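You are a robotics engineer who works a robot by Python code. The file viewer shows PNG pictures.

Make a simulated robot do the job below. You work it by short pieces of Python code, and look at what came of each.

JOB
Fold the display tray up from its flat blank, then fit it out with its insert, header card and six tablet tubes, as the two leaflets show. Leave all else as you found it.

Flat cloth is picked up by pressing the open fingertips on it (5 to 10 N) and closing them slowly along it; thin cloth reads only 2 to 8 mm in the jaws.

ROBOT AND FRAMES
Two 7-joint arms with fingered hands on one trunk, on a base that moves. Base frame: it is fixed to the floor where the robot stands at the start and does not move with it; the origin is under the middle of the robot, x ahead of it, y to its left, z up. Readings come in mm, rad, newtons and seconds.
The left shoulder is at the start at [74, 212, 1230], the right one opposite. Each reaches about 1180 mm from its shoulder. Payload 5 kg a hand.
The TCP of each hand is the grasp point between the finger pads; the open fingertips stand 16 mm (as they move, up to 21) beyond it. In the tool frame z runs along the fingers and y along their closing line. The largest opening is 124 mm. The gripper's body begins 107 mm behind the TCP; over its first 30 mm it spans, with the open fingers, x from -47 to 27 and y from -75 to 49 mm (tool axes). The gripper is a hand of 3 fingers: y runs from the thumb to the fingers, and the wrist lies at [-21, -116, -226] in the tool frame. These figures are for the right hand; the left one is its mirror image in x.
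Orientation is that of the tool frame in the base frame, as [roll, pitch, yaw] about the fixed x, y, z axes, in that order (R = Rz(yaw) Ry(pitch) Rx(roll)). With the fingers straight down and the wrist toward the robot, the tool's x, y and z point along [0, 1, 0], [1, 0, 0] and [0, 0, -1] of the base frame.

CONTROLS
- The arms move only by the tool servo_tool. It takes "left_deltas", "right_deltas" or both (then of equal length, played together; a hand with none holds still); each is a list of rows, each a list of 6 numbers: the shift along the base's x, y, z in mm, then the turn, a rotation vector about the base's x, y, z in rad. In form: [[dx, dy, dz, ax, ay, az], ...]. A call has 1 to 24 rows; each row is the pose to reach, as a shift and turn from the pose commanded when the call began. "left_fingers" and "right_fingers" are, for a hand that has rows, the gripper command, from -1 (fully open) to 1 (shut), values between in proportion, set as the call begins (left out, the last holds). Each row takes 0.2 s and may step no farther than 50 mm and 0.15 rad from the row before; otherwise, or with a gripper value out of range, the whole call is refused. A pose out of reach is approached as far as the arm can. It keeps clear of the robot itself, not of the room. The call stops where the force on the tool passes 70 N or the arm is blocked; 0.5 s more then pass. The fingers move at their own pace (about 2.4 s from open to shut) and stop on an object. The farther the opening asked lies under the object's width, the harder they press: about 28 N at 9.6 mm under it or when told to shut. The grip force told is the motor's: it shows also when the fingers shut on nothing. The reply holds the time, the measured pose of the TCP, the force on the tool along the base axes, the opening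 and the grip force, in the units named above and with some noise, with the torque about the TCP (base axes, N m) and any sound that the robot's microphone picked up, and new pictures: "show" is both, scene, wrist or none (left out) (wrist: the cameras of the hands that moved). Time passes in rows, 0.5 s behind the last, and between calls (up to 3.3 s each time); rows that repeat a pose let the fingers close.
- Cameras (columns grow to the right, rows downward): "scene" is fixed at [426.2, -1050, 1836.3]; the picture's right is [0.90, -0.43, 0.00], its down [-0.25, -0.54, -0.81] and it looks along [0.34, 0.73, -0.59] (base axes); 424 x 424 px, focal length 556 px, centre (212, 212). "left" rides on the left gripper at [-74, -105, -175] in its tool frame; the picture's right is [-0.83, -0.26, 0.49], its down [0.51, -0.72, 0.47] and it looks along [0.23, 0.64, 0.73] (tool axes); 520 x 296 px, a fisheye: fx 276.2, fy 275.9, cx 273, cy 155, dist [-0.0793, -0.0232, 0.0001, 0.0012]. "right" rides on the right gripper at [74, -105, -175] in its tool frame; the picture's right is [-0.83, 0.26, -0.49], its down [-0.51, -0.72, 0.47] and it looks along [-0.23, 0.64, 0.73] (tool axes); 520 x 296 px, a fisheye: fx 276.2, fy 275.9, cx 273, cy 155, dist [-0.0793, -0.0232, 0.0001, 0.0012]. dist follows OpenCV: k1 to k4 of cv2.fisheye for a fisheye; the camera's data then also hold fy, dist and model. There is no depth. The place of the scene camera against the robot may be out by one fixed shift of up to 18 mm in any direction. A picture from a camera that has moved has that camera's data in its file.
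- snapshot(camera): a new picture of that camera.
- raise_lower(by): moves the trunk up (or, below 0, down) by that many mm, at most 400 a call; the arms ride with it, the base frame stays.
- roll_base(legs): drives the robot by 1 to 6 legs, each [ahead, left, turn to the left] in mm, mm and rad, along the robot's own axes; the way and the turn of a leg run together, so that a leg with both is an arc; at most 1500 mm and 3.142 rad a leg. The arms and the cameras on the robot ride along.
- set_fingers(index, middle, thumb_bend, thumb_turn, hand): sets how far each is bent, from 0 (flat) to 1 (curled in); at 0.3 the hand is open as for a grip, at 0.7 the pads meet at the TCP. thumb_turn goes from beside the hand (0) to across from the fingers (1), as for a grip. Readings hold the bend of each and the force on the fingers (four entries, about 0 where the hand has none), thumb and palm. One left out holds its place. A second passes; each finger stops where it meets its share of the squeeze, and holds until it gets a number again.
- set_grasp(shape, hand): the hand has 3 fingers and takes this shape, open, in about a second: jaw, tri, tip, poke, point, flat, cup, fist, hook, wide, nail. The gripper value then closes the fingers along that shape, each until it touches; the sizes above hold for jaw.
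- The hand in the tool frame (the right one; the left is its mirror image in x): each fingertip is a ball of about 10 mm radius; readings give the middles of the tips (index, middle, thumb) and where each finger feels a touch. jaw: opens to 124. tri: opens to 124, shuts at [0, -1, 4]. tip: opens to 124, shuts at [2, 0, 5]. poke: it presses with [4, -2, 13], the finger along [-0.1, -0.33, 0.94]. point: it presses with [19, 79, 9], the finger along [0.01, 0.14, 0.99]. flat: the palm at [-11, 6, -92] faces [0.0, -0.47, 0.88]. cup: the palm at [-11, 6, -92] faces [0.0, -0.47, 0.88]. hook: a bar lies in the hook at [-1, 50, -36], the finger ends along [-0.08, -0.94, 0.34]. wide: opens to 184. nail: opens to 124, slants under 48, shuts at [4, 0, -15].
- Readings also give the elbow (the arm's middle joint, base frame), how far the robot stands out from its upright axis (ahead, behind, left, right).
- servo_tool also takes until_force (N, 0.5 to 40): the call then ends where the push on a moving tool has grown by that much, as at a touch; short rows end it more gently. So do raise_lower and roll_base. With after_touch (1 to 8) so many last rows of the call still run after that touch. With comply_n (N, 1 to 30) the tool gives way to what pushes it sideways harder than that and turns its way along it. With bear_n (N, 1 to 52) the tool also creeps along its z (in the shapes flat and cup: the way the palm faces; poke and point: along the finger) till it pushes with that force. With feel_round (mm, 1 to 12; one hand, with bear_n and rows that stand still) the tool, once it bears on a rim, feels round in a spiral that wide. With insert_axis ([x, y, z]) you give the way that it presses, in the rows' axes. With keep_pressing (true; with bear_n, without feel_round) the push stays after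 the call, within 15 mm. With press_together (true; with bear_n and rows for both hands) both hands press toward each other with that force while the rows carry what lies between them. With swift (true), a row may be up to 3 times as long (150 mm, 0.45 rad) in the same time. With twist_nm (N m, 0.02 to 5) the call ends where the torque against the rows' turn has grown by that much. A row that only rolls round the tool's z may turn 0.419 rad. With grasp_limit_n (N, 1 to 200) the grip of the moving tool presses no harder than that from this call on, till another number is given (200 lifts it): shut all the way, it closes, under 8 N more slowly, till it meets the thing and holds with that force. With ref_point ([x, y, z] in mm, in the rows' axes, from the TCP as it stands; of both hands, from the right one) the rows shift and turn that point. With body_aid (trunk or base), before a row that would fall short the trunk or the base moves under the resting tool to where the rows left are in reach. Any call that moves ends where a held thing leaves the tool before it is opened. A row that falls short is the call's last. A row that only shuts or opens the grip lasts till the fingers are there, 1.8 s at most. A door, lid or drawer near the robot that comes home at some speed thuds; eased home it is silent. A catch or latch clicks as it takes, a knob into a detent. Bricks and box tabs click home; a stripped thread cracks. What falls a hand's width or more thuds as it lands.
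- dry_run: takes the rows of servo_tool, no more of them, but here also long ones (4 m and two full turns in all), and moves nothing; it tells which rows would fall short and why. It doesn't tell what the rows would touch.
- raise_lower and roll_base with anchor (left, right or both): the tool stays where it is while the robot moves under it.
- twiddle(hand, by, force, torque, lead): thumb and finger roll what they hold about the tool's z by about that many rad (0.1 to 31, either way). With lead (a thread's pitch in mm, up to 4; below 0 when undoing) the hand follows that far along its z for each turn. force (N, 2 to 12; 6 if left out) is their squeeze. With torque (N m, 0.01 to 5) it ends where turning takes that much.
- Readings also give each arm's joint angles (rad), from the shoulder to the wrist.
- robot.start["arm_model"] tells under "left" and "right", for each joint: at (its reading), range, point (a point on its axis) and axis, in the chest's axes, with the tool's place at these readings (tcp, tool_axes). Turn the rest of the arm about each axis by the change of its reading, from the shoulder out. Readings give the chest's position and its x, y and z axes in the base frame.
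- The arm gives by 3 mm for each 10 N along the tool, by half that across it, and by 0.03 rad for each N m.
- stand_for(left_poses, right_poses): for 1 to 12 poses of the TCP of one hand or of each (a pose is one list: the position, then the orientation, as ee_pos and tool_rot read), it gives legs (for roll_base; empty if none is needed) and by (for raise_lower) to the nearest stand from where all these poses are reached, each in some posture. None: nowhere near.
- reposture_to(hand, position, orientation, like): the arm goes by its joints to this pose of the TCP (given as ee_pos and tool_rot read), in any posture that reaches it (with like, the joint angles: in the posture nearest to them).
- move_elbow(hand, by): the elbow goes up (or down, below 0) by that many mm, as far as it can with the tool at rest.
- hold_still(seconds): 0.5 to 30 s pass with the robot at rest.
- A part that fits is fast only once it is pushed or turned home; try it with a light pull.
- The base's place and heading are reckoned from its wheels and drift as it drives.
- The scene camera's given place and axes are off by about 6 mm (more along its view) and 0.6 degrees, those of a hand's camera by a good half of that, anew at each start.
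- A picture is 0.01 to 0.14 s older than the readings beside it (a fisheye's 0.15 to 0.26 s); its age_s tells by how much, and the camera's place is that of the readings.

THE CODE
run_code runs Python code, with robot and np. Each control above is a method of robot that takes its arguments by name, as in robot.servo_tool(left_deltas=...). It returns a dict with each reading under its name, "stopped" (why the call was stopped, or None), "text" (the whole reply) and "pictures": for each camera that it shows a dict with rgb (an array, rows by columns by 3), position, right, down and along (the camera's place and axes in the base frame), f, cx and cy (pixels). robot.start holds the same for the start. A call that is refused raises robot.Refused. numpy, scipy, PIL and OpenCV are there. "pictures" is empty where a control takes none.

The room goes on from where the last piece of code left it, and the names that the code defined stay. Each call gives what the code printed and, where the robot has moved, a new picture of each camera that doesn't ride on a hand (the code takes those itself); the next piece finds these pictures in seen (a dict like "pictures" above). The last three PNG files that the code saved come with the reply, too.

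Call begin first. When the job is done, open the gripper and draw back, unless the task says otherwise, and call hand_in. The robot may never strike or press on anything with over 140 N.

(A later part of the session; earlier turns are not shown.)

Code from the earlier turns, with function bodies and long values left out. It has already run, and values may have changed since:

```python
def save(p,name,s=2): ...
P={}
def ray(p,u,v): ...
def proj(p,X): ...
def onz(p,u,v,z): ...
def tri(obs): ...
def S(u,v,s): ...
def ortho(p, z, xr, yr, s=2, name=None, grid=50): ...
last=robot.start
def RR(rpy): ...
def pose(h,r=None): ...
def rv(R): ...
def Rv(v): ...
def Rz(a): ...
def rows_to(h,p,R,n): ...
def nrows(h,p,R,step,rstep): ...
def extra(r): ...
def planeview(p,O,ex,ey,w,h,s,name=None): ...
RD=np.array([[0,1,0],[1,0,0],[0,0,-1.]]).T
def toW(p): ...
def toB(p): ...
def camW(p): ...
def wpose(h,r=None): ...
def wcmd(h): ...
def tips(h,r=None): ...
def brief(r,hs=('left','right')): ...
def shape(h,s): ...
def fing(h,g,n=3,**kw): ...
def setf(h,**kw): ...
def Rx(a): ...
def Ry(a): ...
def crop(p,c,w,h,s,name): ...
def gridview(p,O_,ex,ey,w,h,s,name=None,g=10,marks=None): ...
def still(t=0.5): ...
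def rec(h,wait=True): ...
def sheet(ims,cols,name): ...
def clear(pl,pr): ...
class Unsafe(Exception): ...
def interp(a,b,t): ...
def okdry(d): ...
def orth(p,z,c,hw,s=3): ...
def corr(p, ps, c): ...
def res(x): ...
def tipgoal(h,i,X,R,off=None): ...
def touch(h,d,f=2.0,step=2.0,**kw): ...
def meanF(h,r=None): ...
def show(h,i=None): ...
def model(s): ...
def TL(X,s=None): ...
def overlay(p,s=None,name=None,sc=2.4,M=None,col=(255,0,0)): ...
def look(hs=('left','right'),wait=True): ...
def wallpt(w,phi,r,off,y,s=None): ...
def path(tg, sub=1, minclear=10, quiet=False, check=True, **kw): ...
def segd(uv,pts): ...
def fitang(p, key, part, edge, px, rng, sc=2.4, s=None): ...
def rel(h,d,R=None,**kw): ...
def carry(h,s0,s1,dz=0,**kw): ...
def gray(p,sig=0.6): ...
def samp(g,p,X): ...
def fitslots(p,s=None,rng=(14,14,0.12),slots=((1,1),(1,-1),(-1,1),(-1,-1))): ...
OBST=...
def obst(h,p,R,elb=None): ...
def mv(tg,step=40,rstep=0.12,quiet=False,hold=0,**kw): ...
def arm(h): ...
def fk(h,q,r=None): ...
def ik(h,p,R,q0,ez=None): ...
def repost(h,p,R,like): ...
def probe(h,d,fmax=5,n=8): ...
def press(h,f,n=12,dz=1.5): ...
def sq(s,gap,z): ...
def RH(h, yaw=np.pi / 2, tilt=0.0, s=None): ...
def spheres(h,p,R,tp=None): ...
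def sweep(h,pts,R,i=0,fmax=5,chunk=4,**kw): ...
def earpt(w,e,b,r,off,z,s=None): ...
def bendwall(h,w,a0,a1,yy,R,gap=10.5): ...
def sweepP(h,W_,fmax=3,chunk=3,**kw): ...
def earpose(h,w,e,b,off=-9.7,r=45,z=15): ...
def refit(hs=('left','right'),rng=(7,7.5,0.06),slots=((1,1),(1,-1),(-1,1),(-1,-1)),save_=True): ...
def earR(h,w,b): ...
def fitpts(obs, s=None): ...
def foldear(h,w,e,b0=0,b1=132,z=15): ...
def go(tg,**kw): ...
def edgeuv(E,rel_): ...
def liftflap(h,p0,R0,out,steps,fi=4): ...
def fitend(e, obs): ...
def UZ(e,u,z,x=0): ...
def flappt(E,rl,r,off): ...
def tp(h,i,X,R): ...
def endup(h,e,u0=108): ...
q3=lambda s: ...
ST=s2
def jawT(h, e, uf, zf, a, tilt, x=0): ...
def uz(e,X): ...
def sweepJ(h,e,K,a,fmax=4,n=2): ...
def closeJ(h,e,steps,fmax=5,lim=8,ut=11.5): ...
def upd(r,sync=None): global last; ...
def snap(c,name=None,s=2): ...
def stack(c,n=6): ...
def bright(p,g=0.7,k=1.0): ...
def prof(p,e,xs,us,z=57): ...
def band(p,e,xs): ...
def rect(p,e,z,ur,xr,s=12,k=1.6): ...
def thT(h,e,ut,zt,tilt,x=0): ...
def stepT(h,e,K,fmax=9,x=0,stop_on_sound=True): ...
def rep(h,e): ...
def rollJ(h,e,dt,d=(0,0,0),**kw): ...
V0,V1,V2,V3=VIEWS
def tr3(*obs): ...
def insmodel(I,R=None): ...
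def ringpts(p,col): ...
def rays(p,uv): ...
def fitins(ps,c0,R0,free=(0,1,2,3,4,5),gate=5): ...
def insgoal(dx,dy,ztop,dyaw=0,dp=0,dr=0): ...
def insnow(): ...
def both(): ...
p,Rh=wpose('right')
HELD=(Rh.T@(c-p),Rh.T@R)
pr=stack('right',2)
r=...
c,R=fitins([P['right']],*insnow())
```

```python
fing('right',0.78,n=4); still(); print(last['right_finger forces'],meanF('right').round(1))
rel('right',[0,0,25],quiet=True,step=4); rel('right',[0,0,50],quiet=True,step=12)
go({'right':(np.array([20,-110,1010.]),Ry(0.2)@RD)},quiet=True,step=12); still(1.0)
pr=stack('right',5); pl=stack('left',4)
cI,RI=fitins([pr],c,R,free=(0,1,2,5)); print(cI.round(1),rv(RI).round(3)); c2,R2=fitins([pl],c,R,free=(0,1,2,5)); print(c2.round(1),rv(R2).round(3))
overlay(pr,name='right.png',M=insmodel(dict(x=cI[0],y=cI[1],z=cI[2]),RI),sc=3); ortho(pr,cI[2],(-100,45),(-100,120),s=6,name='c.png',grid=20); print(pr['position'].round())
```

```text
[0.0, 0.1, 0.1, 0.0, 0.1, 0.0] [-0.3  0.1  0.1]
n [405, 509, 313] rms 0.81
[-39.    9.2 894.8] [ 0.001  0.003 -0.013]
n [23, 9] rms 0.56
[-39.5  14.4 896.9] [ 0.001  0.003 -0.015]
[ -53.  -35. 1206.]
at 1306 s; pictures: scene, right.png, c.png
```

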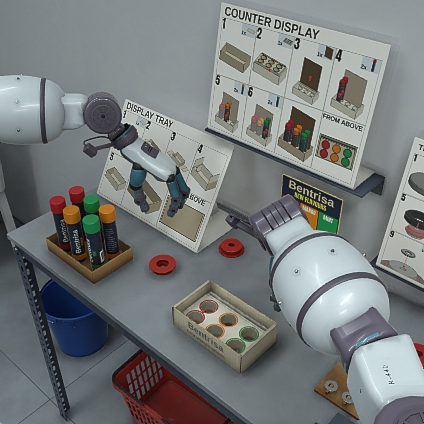

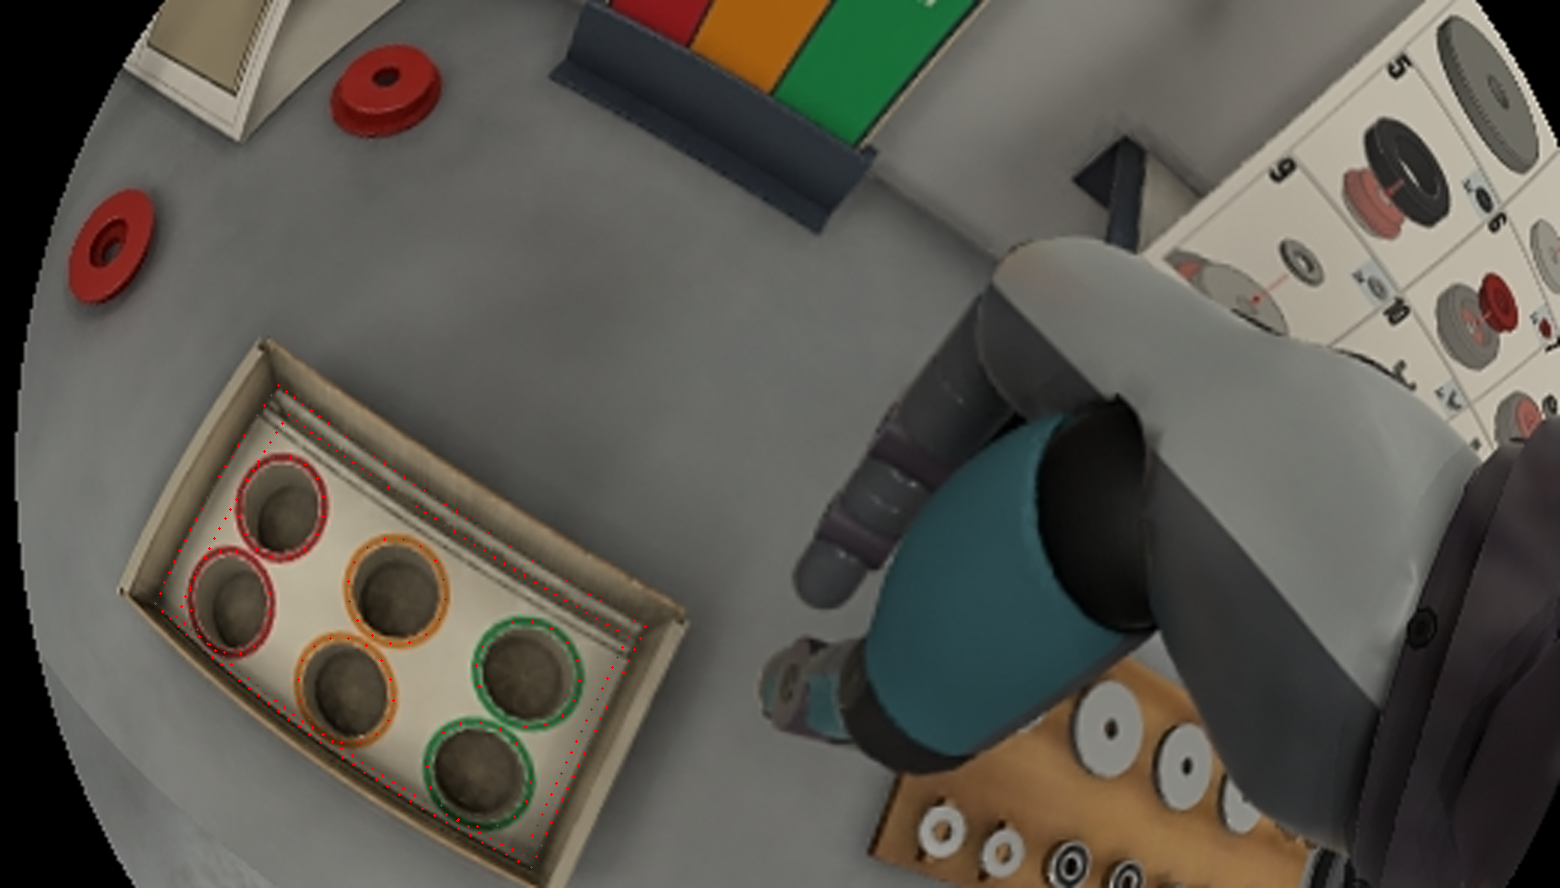

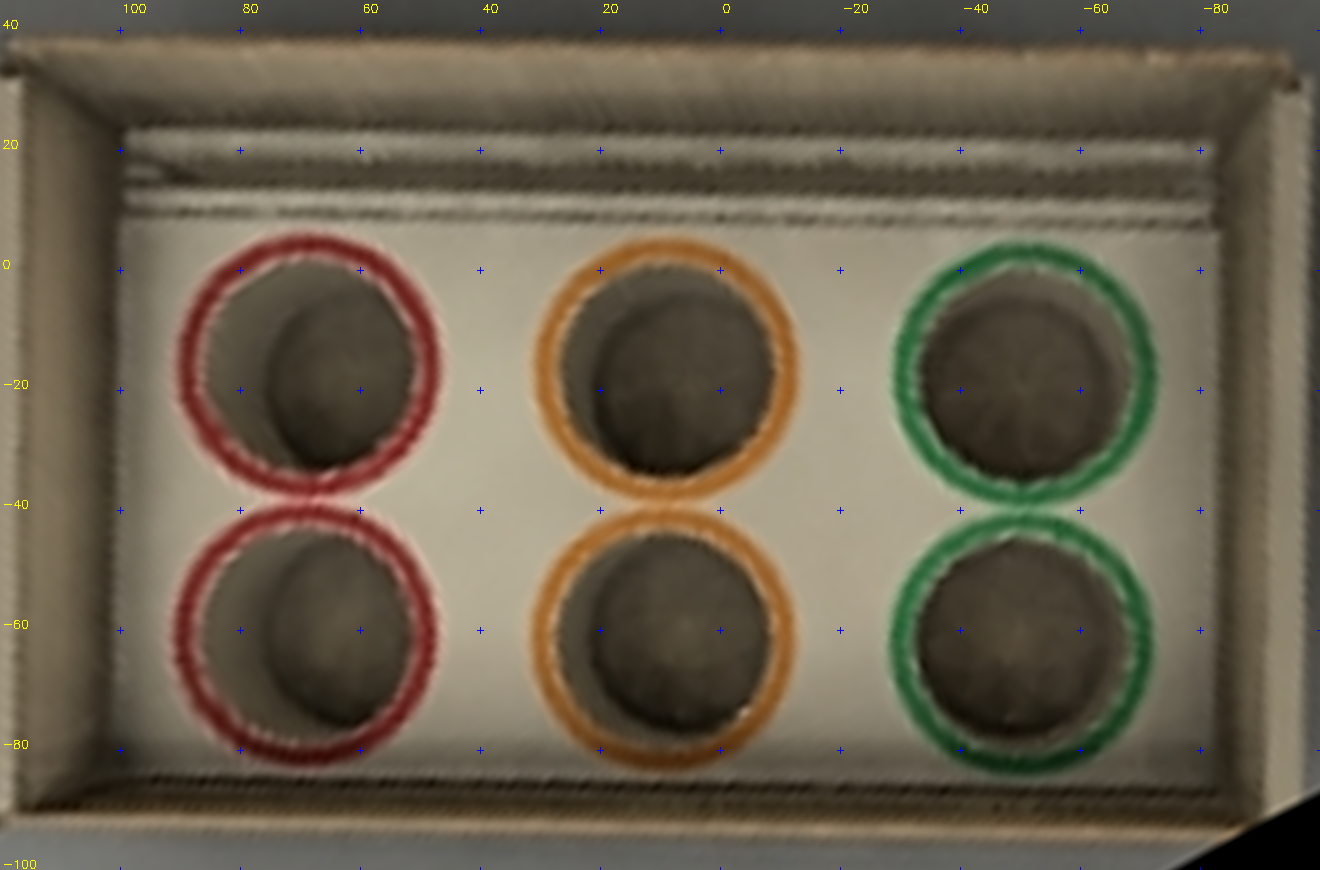

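```python
OBST['tray']=([-92,-92,860],[32,114,919])
HV=[]
T=(np.array([215,-150,1010.]),Rz(0.75)@Ry(-0.55)@RD); print(obst('right',*T))
go({'right':(np.array([100,-150,1040.]),Rz(0.3)@Ry(-0.2)@RD)},quiet=True,step=15)
go({'right':T},quiet=True,step=15); still(); arm('right')
HV.append(stack('right',6)); save(HV[-1],'right.png',3); print(HV[-1]['position'].round())
T=(np.array([170,150,1020.]),Rz(-0.6)@Ry(-0.45)@RD); print(obst('left',*T),clear(T,wcmd('right')))
go({'left':T},quiet=True,step=15); still(); arm('left')
HV.append(stack('left',6)); save(HV[-1],'left.png',3); print(HV[-1]['position'].round())
```

```text
(33.62619837378118, 'mcp2', 'shelf')
right [1.745, 0.787, -1.388, 1.358, 1.892, -0.377, -0.545] [-324. -513. 1168.] (33.62619837378117, 'mcp2', 'shelf')
[  27. -221. 1104.]
(46.76462663923248, 'mcp2', 'shelf') (np.float64(236.40277997506763), 'mid0', 'mid0')
left [2.101, 0.819, -1.876, 1.592, 1.084, -0.274, 0.599] [-321.  549. 1279.] (46.76462663923248, 'mcp2', 'shelf')
[ -11.  180. 1129.]
at 1314 s; pictures: scene, right.png, left.png
```

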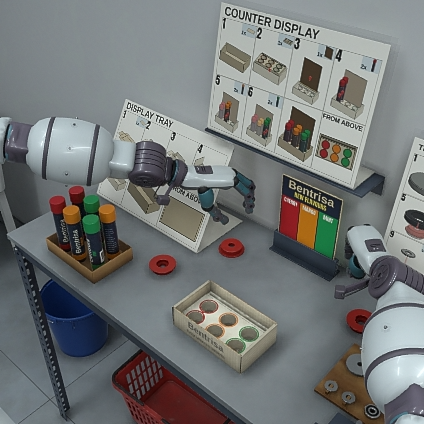

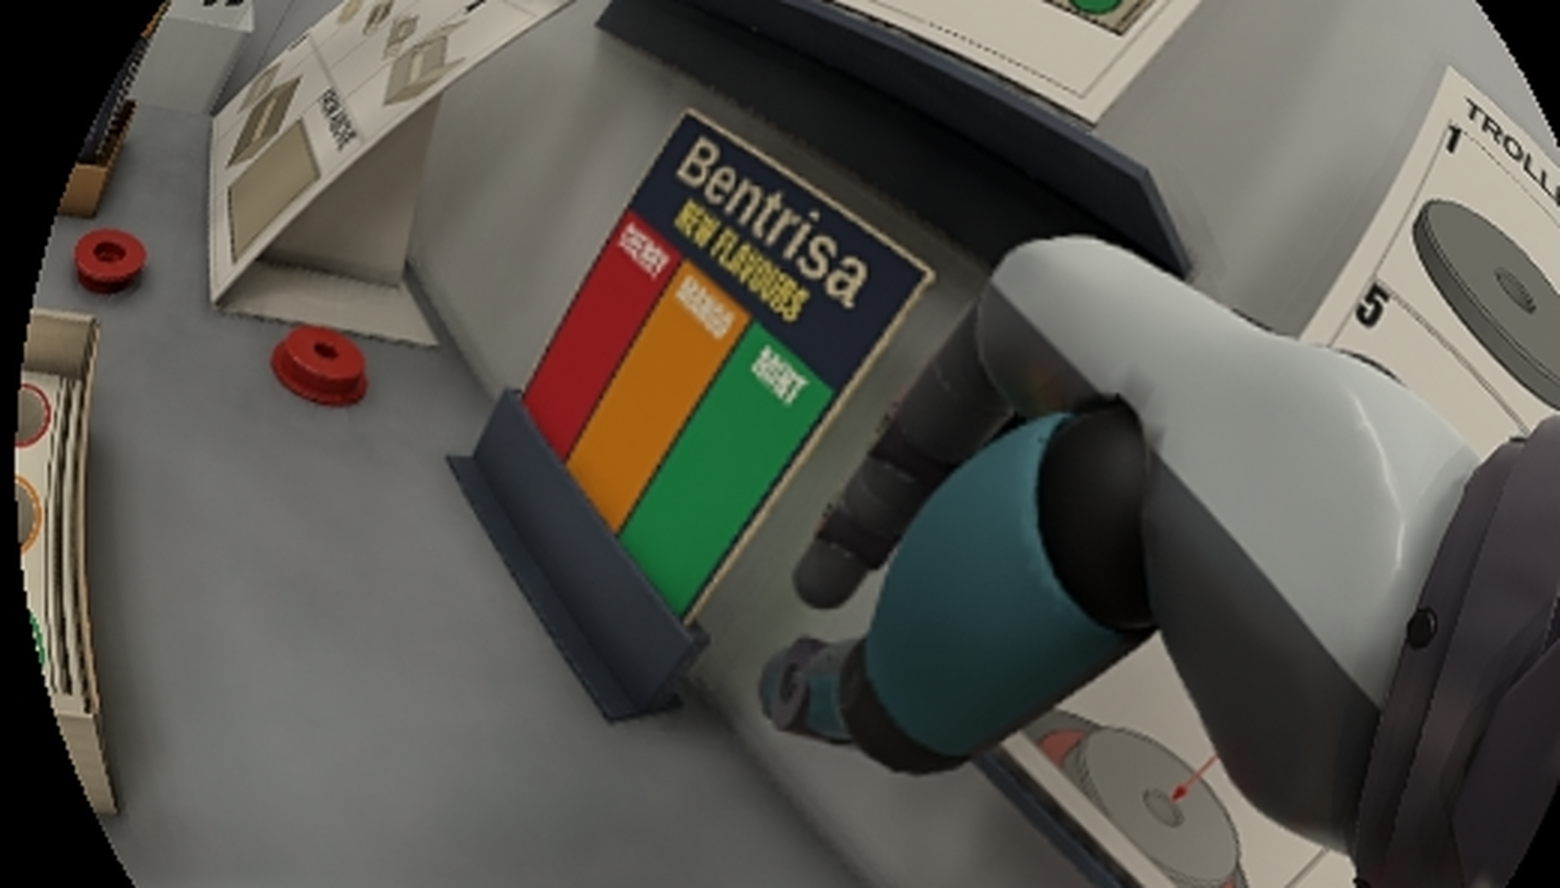

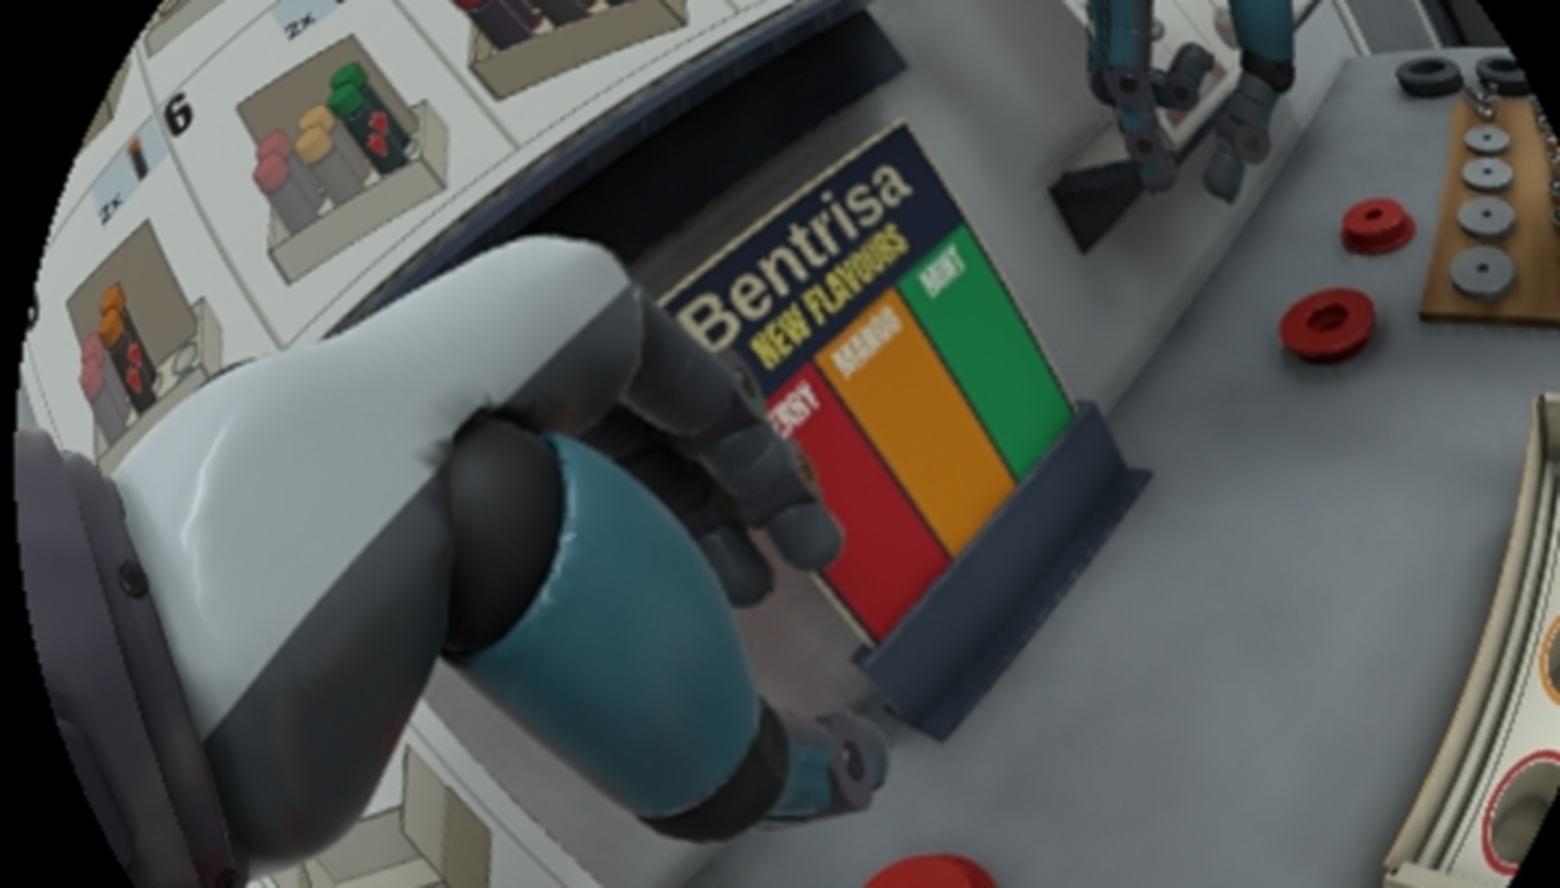

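```python
A,B=HV
G={'hTL':[(A,(690,109)),(V0,(564,320)),(V1,(376,601))],'hTR':[(A,(935,273)),(B,(905,117)),(V2,(948,95)),(V3,(1186,143))],'hBL':[(A,(522,396)),(B,(868,645)),(V3,(531,168))],'hBR':[(A,(692,623)),(B,(1076,405)),(V2,(722,372))],
'plateTL':[(A,(509,390)),(B,(866,672))],'plateTR':[(A,(696,645)),(B,(1090,401))],'baseFL':[(A,(446,457)),(B,(944,738))],'baseFR':[(A,(611,718)),(B,(1153,472))],
'ledgeFR':[(A,(1148,168)),(V2,(1233,157)),(V3,(1507,338))],'backBR':[(B,(907,67)),(V2,(1117,124)),(V3,(1352,175))],'backTR':[(B,(868,12)),(V2,(1150,93)),(V3,(1383,157))]}
for k,v in G.items(): print(k,tr3(*v))
print('base rear',onz(A,*S(682,703,3),864).round(1))
print('table rear edge',[onz(B,*S(u,v,3),860).round(1).tolist() for u,v in ((1110,418),(1230,235),(1345,60))],[onz(A,*S(u,v,3),860).round(1).tolist() for u,v in ((408,268),(450,330),(790,780))])
def onx(p,u,v,x):
    o=np.array(p['position']); d=ray(p,u,v); return o+d*(x-o[0])/d[0]
print('ledge back on y=-132',[ (lambda o,d:(o+d*(-132-o[1])/d[1]).round(1))(np.array(A['position']),ray(A,*S(1188,278,3)))])
crop(bright(A,0.6,1.3),(222,222),70,60,16,'c.png'); crop(bright(A,0.6,1.3),(330,55),180,110,7,'d.png'); crop(bright(seen['scene'],0.7,1.1),(335,215),130,150,8,'a.png')
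```

```text
hTL (array([ 290.3,   99.4, 1094.3]), array([0. , 0.8, 0.8]))
hTR (array([ 293.2,  -66.5, 1094. ]), array([0.9, 2.6, 0.8, 1.6]))
hBL (array([294.3, 102.9, 914.5]), array([0.6, 0.2, 0.5]))
hBR (array([294.7, -67. , 915.5]), array([1.6, 1.7, 2.6]))
plateTL (array([291.1, 112.8, 909.6]), array([2.2, 2.2]))
plateTR (array([292.7, -77.6, 911.1]), array([0.7, 0.7]))
baseFL (array([269.2, 110.3, 862.6]), array([0.6, 0.6]))
baseFR (array([270.1, -76.5, 863. ]), array([1.5, 1.5]))
ledgeFR (array([ 244.9, -131.1, 1158.9]), array([2. , 1.5, 0.7]))
backBR (array([ 343.7, -131.6, 1111.1]), array([1.9, 0.8, 1.2]))
backTR (array([ 320.6, -118.5, 1140.2]), array([9. , 5.8, 5.8]))
base rear [319.1 -76.2 864. ]
table rear edge [[333.5, -121.2, 860.0], [347.1, -359.1, 860.0], [340.7, -866.6, 860.0]] [[333.1, 378.6, 860.0], [340.8, 277.3, 860.0], [353.1, -133.1, 860.0]]
ledge back on y=-132 [array([ 344.9, -132. , 1156.1])]
at 1314 s; pictures: c.png, d.png, a.png
```

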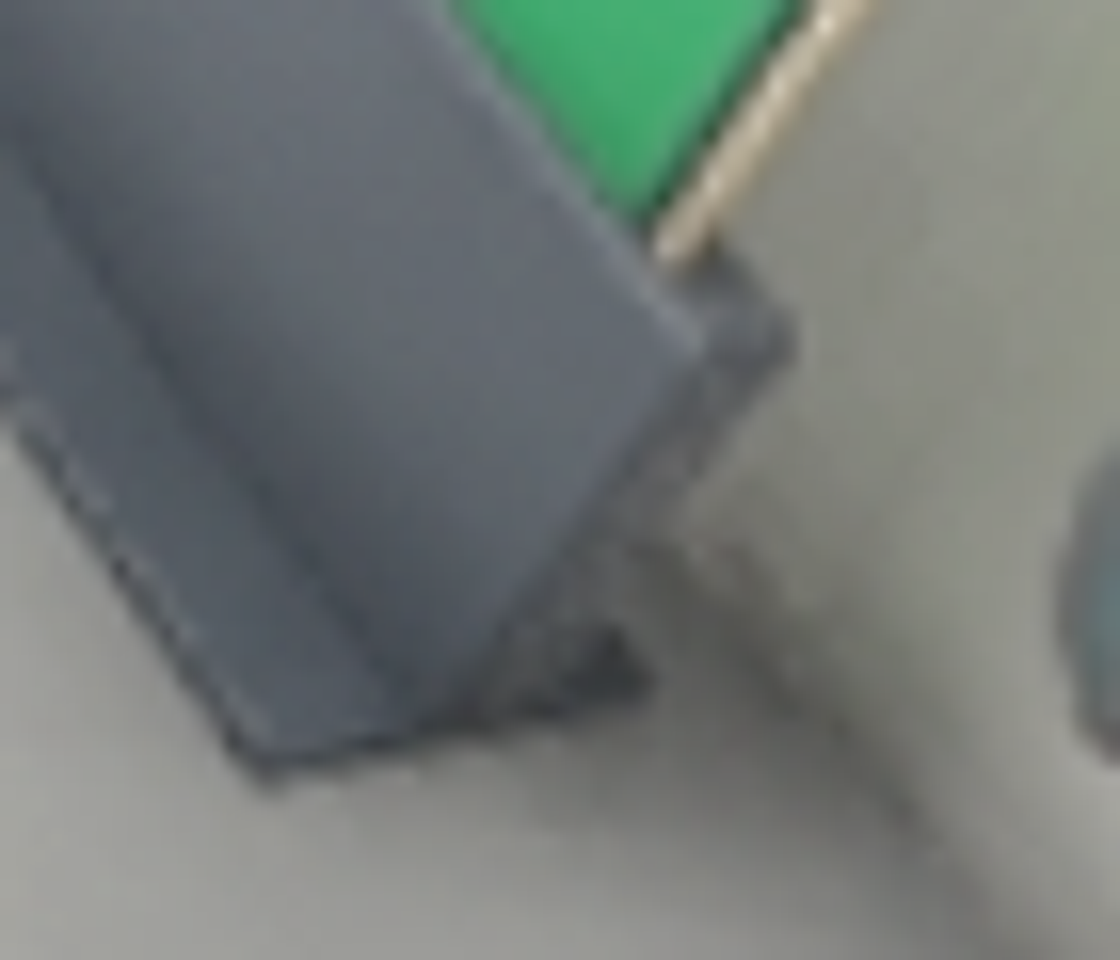

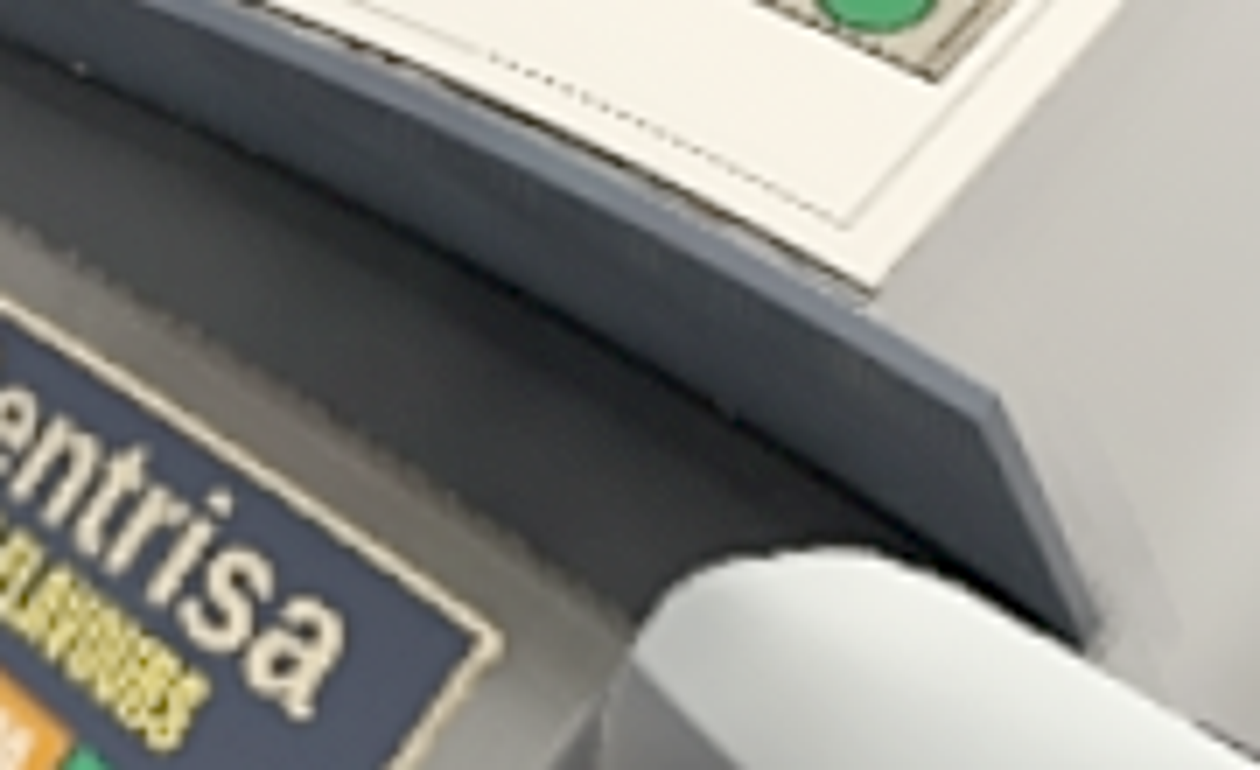

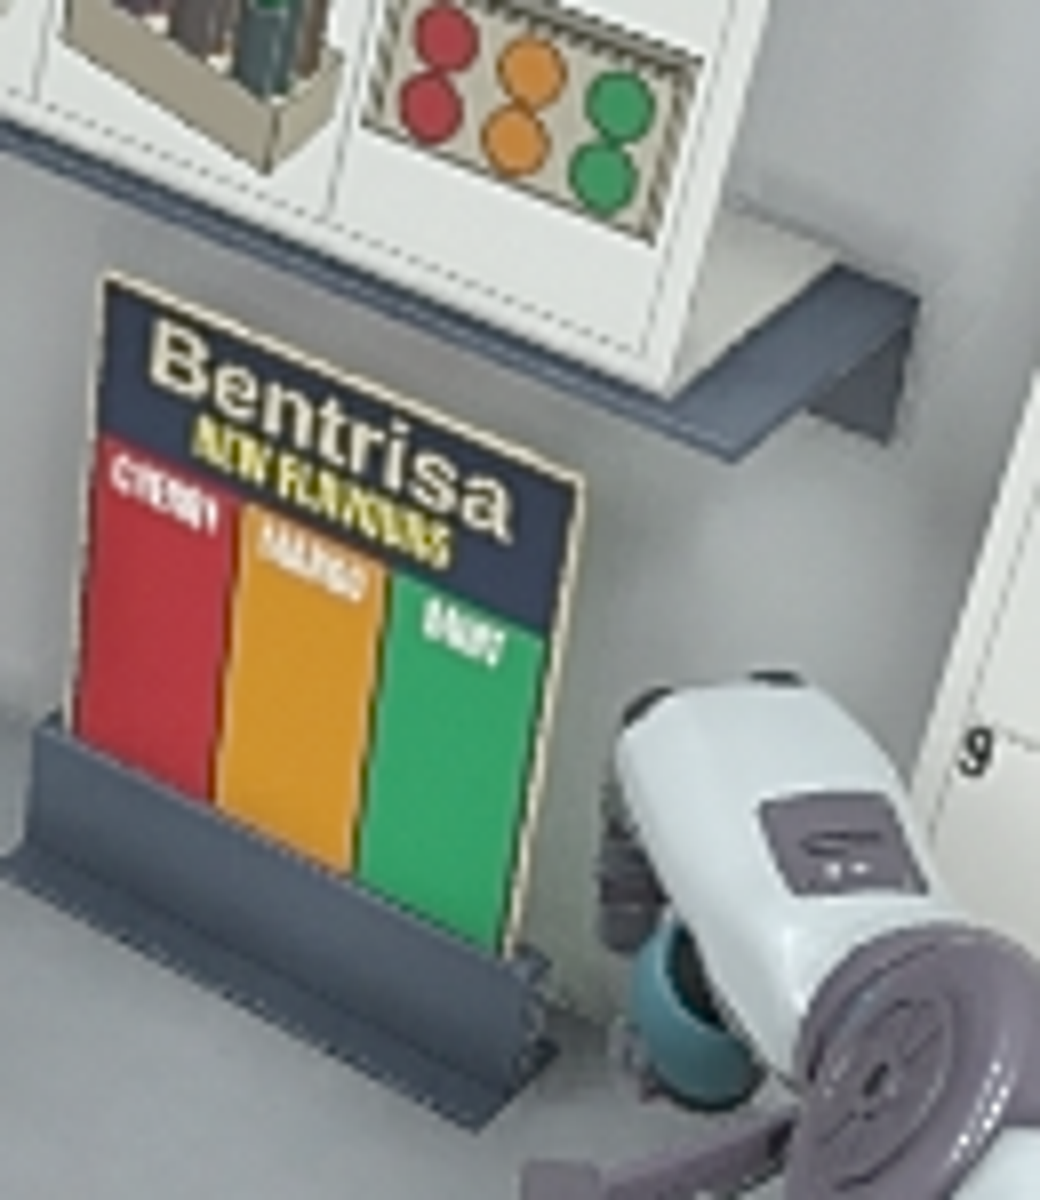

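```python
OBST['shelf']=([244,-133,1154],[350,345,1450]); OBST['backplate']=([342,-133,1109],[350,345,1160]); OBST['wall']=([346,-900,0],[500,900,2000])
OBST['header']=([293,-67,860],[298,102,1095]); OBST['holder']=([268,-78,860],[321,113,915])
go({'right':(np.array([130,-160,1030.]),Rz(0.4)@Ry(-0.3)@RD)},quiet=True,step=15)
shape('right','jaw'); fing('right',0.74,n=8,grasp_limit_n=15); print(last['right_fingertips'])
RHd=Rx(1.0)@Ry(-0.17)@RD
def allobs(h,p,R):
    L=spheres(h,p,R); return sorted([(round(float(np.linalg.norm(c-np.clip(c,lo,hi))-r)),n,k) for n,c,r in L for k,(lo,hi) in OBST.items()])[:6]
for p in ([260,-120,990],[295,-100,978],[295,-50,975],[295,-50,1027]): print(p,allobs('right',np.array(p,float),RHd),obst('right',np.array(p,float),RHd))
go({'right':(np.array([200,-130,1000.]),RHd)},quiet=True,step=12,rstep=0.1); arm('right'); still()
pl=stack('left',4); save(pl,'left.png',3); pr=stack('right',3); save(pr,'right.png',3)
```

```text
[[8.6, 18.1, 5.6], [-14.5, 18.3, 4.7], [-0.2, -18.8, 2.5]]
[260, -120, 990] [(4, 'palm', 'leaf3'), (25, 'kn', 'leaf3'), (29, 'w2', 'leaf3'), (36, 'tip0', 'header'), (37, 'mid0', 'wall'), (37, 'mid1', 'wall')] (4.3710914657039694, 'palm', 'leaf3')
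[295, -100, 978] [(2, 'mid0', 'wall'), (2, 'mid1', 'wall'), (2, 'w2', 'leaf3'), (5, 'mcp1', 'wall'), (5, 'mcp2', 'wall'), (19, 'kn', 'wall')] (2.297734894508409, 'w2', 'leaf3')
[295, -50, 975] [(2, 'mid0', 'wall'), (2, 'mid1', 'wall'), (4, 'tip0', 'header'), (4, 'tip1', 'header'), (4, 'tip2', 'header'), (5, 'mcp1', 'wall')] (2.3352039949911614, 'mid1', 'wall')
[295, -50, 1027] [(2, 'mid0', 'wall'), (2, 'mid1', 'wall'), (4, 'tip0', 'header'), (4, 'tip1', 'header'), (4, 'tip2', 'header'), (5, 'mcp1', 'wall')] (2.3352039949911614, 'mid1', 'wall')
right [1.723, 0.819, -1.466, 1.408, 1.676, -0.25, 0.827] [-334. -525. 1156.] (24.741173332246383, 'kn', 'leaf3')
at 1324 s; pictures: scene, left.png, right.png
```

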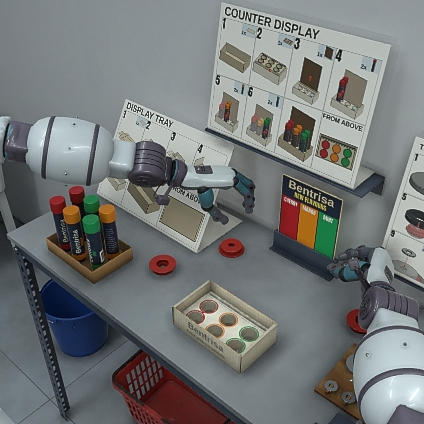

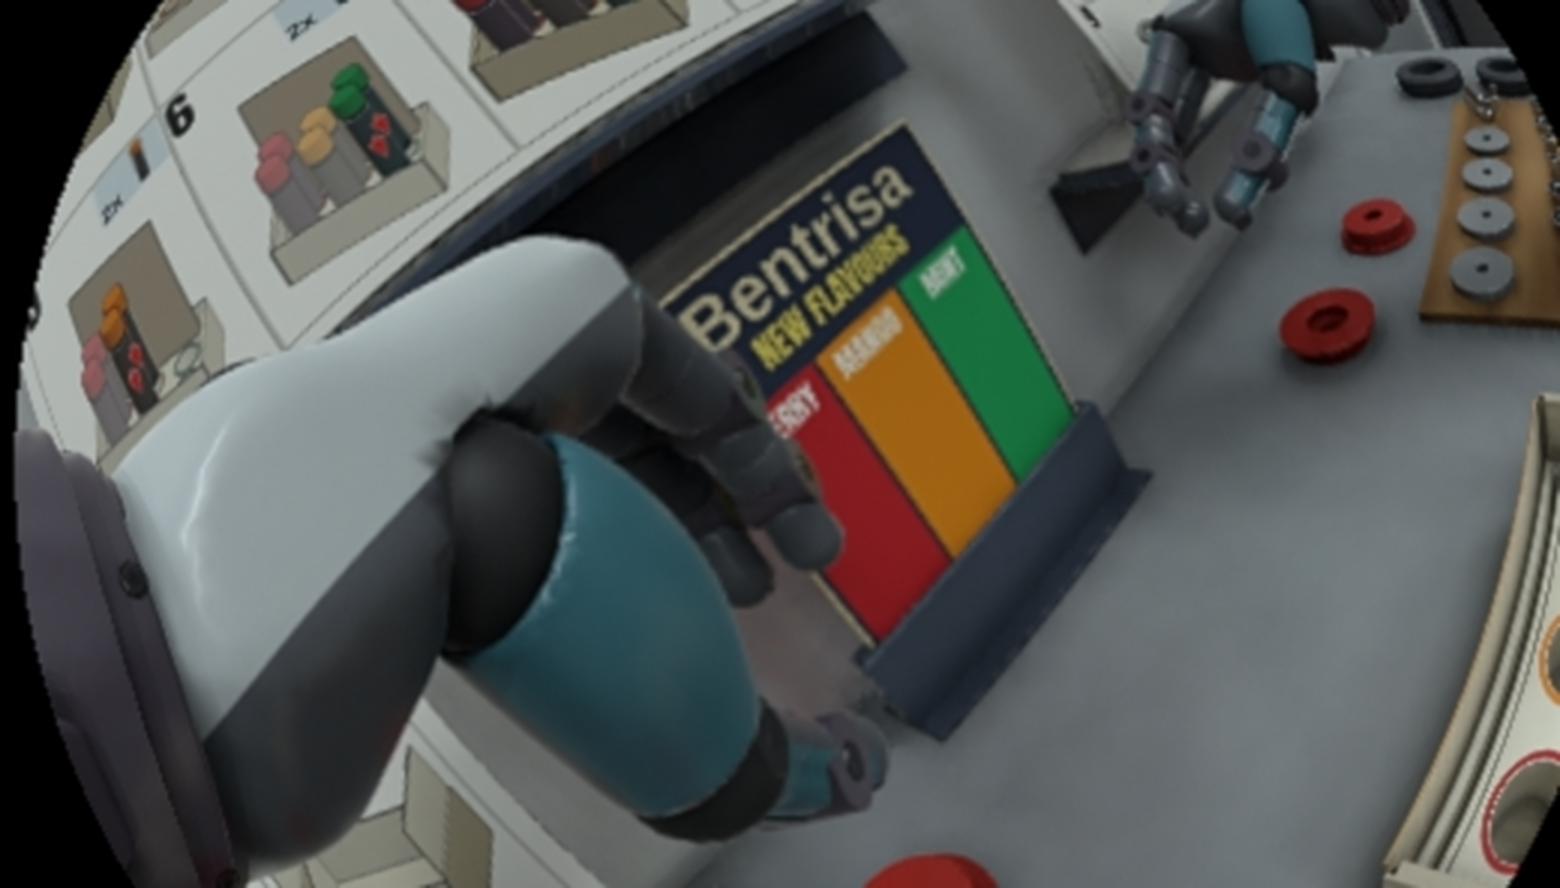

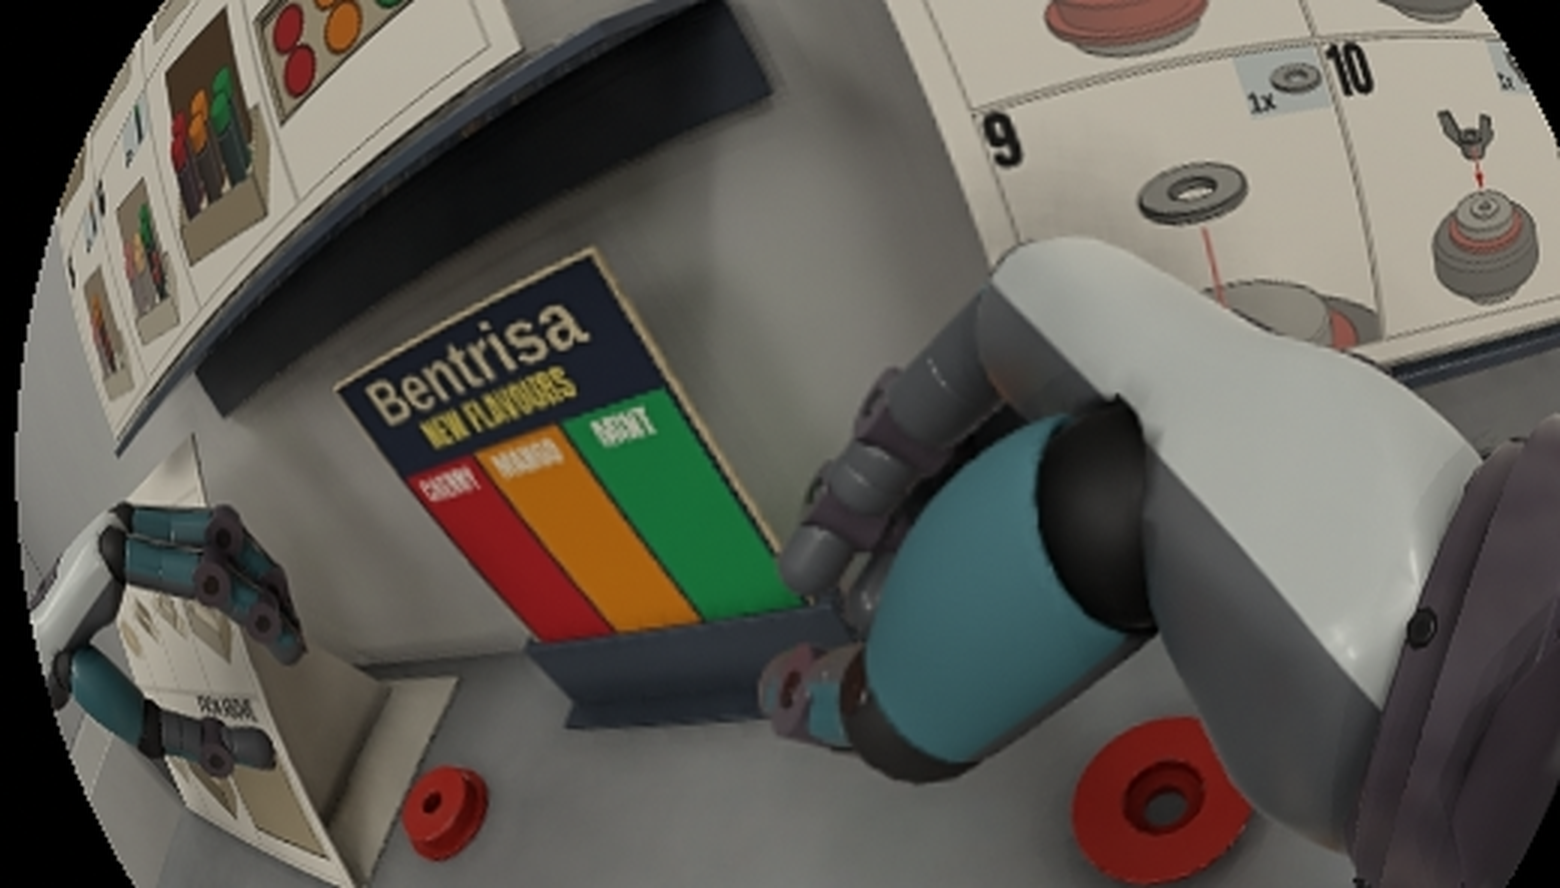

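```python
def plane2(p,a,b):
    n=np.cross(ray(p,*S(*a,3)),ray(p,*S(*b,3))); n/=np.linalg.norm(n); return n,n@np.array(p['position'])
PL=[plane2(A,(1449,68),(1300,338)),plane2(pr,(885,0),(992,268)),plane2(V2,(1490,40),(1258,310))]
for z in (1000,1050,1100,1200):
    M_=np.array([n[:2] for n,d in PL]); b_=np.array([d-n[2]*z for n,d in PL]); print(z,np.linalg.lstsq(M_,b_,rcond=None)[0].round(1))
print('bracket',onx(pl,*S(1050,188,3),345).round(),onx(pl,*S(1087,251,3),345).round())
p,R=wpose('right')
for nm,uv in (('pip',(1147,106)),('dip',(1143,156)),('pipback',(1128,108)),('dipback',(1129,158)),('mcpback',(1145,28)),('tip',(1188,208))):
    o=R.T@(np.array(pl['position'])-p); d=R.T@ray(pl,*S(*uv,3)); print(nm,(o+d*((19 if nm in('pip','dip') else 12)-o[0])/d[0]).round(1))
print(tr3((pr,(594,248)),*G['hTR']),tr3((pr,(334,388)),*G['hTL']))
```

```text
1000 [ 246.6 -192.6]
1050 [ 256.1 -192.4]
1100 [ 265.6 -192.3]
1200 [ 284.5 -192. ]
bracket [ 345. -182.  997.] [ 345. -184.  948.]
pip [ 19.   32.9 -40.3]
dip [19.  26.4 -9.5]
pipback [ 12.   54.1 -44.9]
dipback [ 12.   43.1 -12.6]
mcpback [  12.    57.2 -103.1]
tip [12.  -4.6 14.8]
(array([ 293.1,  -66.4, 1094.1]), array([0.4, 0.9, 2.7, 0.7, 1.5])) (array([ 289.6,   99.4, 1094.6]), array([0.6, 0.5, 0.8, 0.9]))
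at 1324 s; pictures: none, as the robot has not moved
```

```python
OBST['leaf3']=([243,-750,990],[350,-182,1330])
go({'right':(np.array([130,-120,1010.]),RHd)},quiet=True,step=10,minobs=-30)
go({'right':(np.array([120,-90,1020.]),Rz(0.35)@Ry(-0.3)@RD)},quiet=True,step=15,rstep=0.1); arm('right')
print('tent front foot',tr3((V2,(85,358)),(V3,(118,373)),(A,(213,305))),'back foot',tr3((V2,(287,146)),(V3,(347,87)),(A,(438,346)),(pr,(458,679))))
print('tent top',tr3((V0,(377,172)),(pr,(193,435))))
go({'left':(np.array([120,150,1020.]),Rz(-0.4)@Ry(-0.3)@RD)},quiet=True,step=15)
fing('left',0.76,n=5,grasp_limit_n=15); print(last['left_fingertips'])
def RC(b,a=0.17): return Rx(-b)@Ry(-a)@RD
go({'left':(np.array([170,128,1000.]),RC(0.45))},quiet=True,step=12,rstep=0.1); arm('left'); still()
pr=stack('right',4); save(pr,'right.png',3); pl=stack('left',4); save(pl,'left.png',3)
```

```text
right [1.998, 0.796, -1.672, 1.78, 0.778, -0.777, 0.997] [-313. -516. 1247.] (90.43081353548283, 'mcp2', 'shelf')
tent front foot (array([126.5, 245.2, 862.6]), array([0.2, 1.1, 0.8])) back foot (array([315.6, 242.7, 863.7]), array([1.4, 0.9, 1. , 1.5]))
tent top (array([ 272.4,  239.8, 1123.2]), array([1.2, 1.2]))
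[[-9.1, 17.7, 5.2], [16.5, 17.7, 4.6], [-0.2, -17.7, 4.8]]
left [1.951, 0.771, -1.653, 1.587, 0.965, -0.665, 1.319] [-303.  532. 1232.] (47.79516224010521, 'kn', 'leaf_mid')
at 1334 s; pictures: scene, right.png, left.png
```

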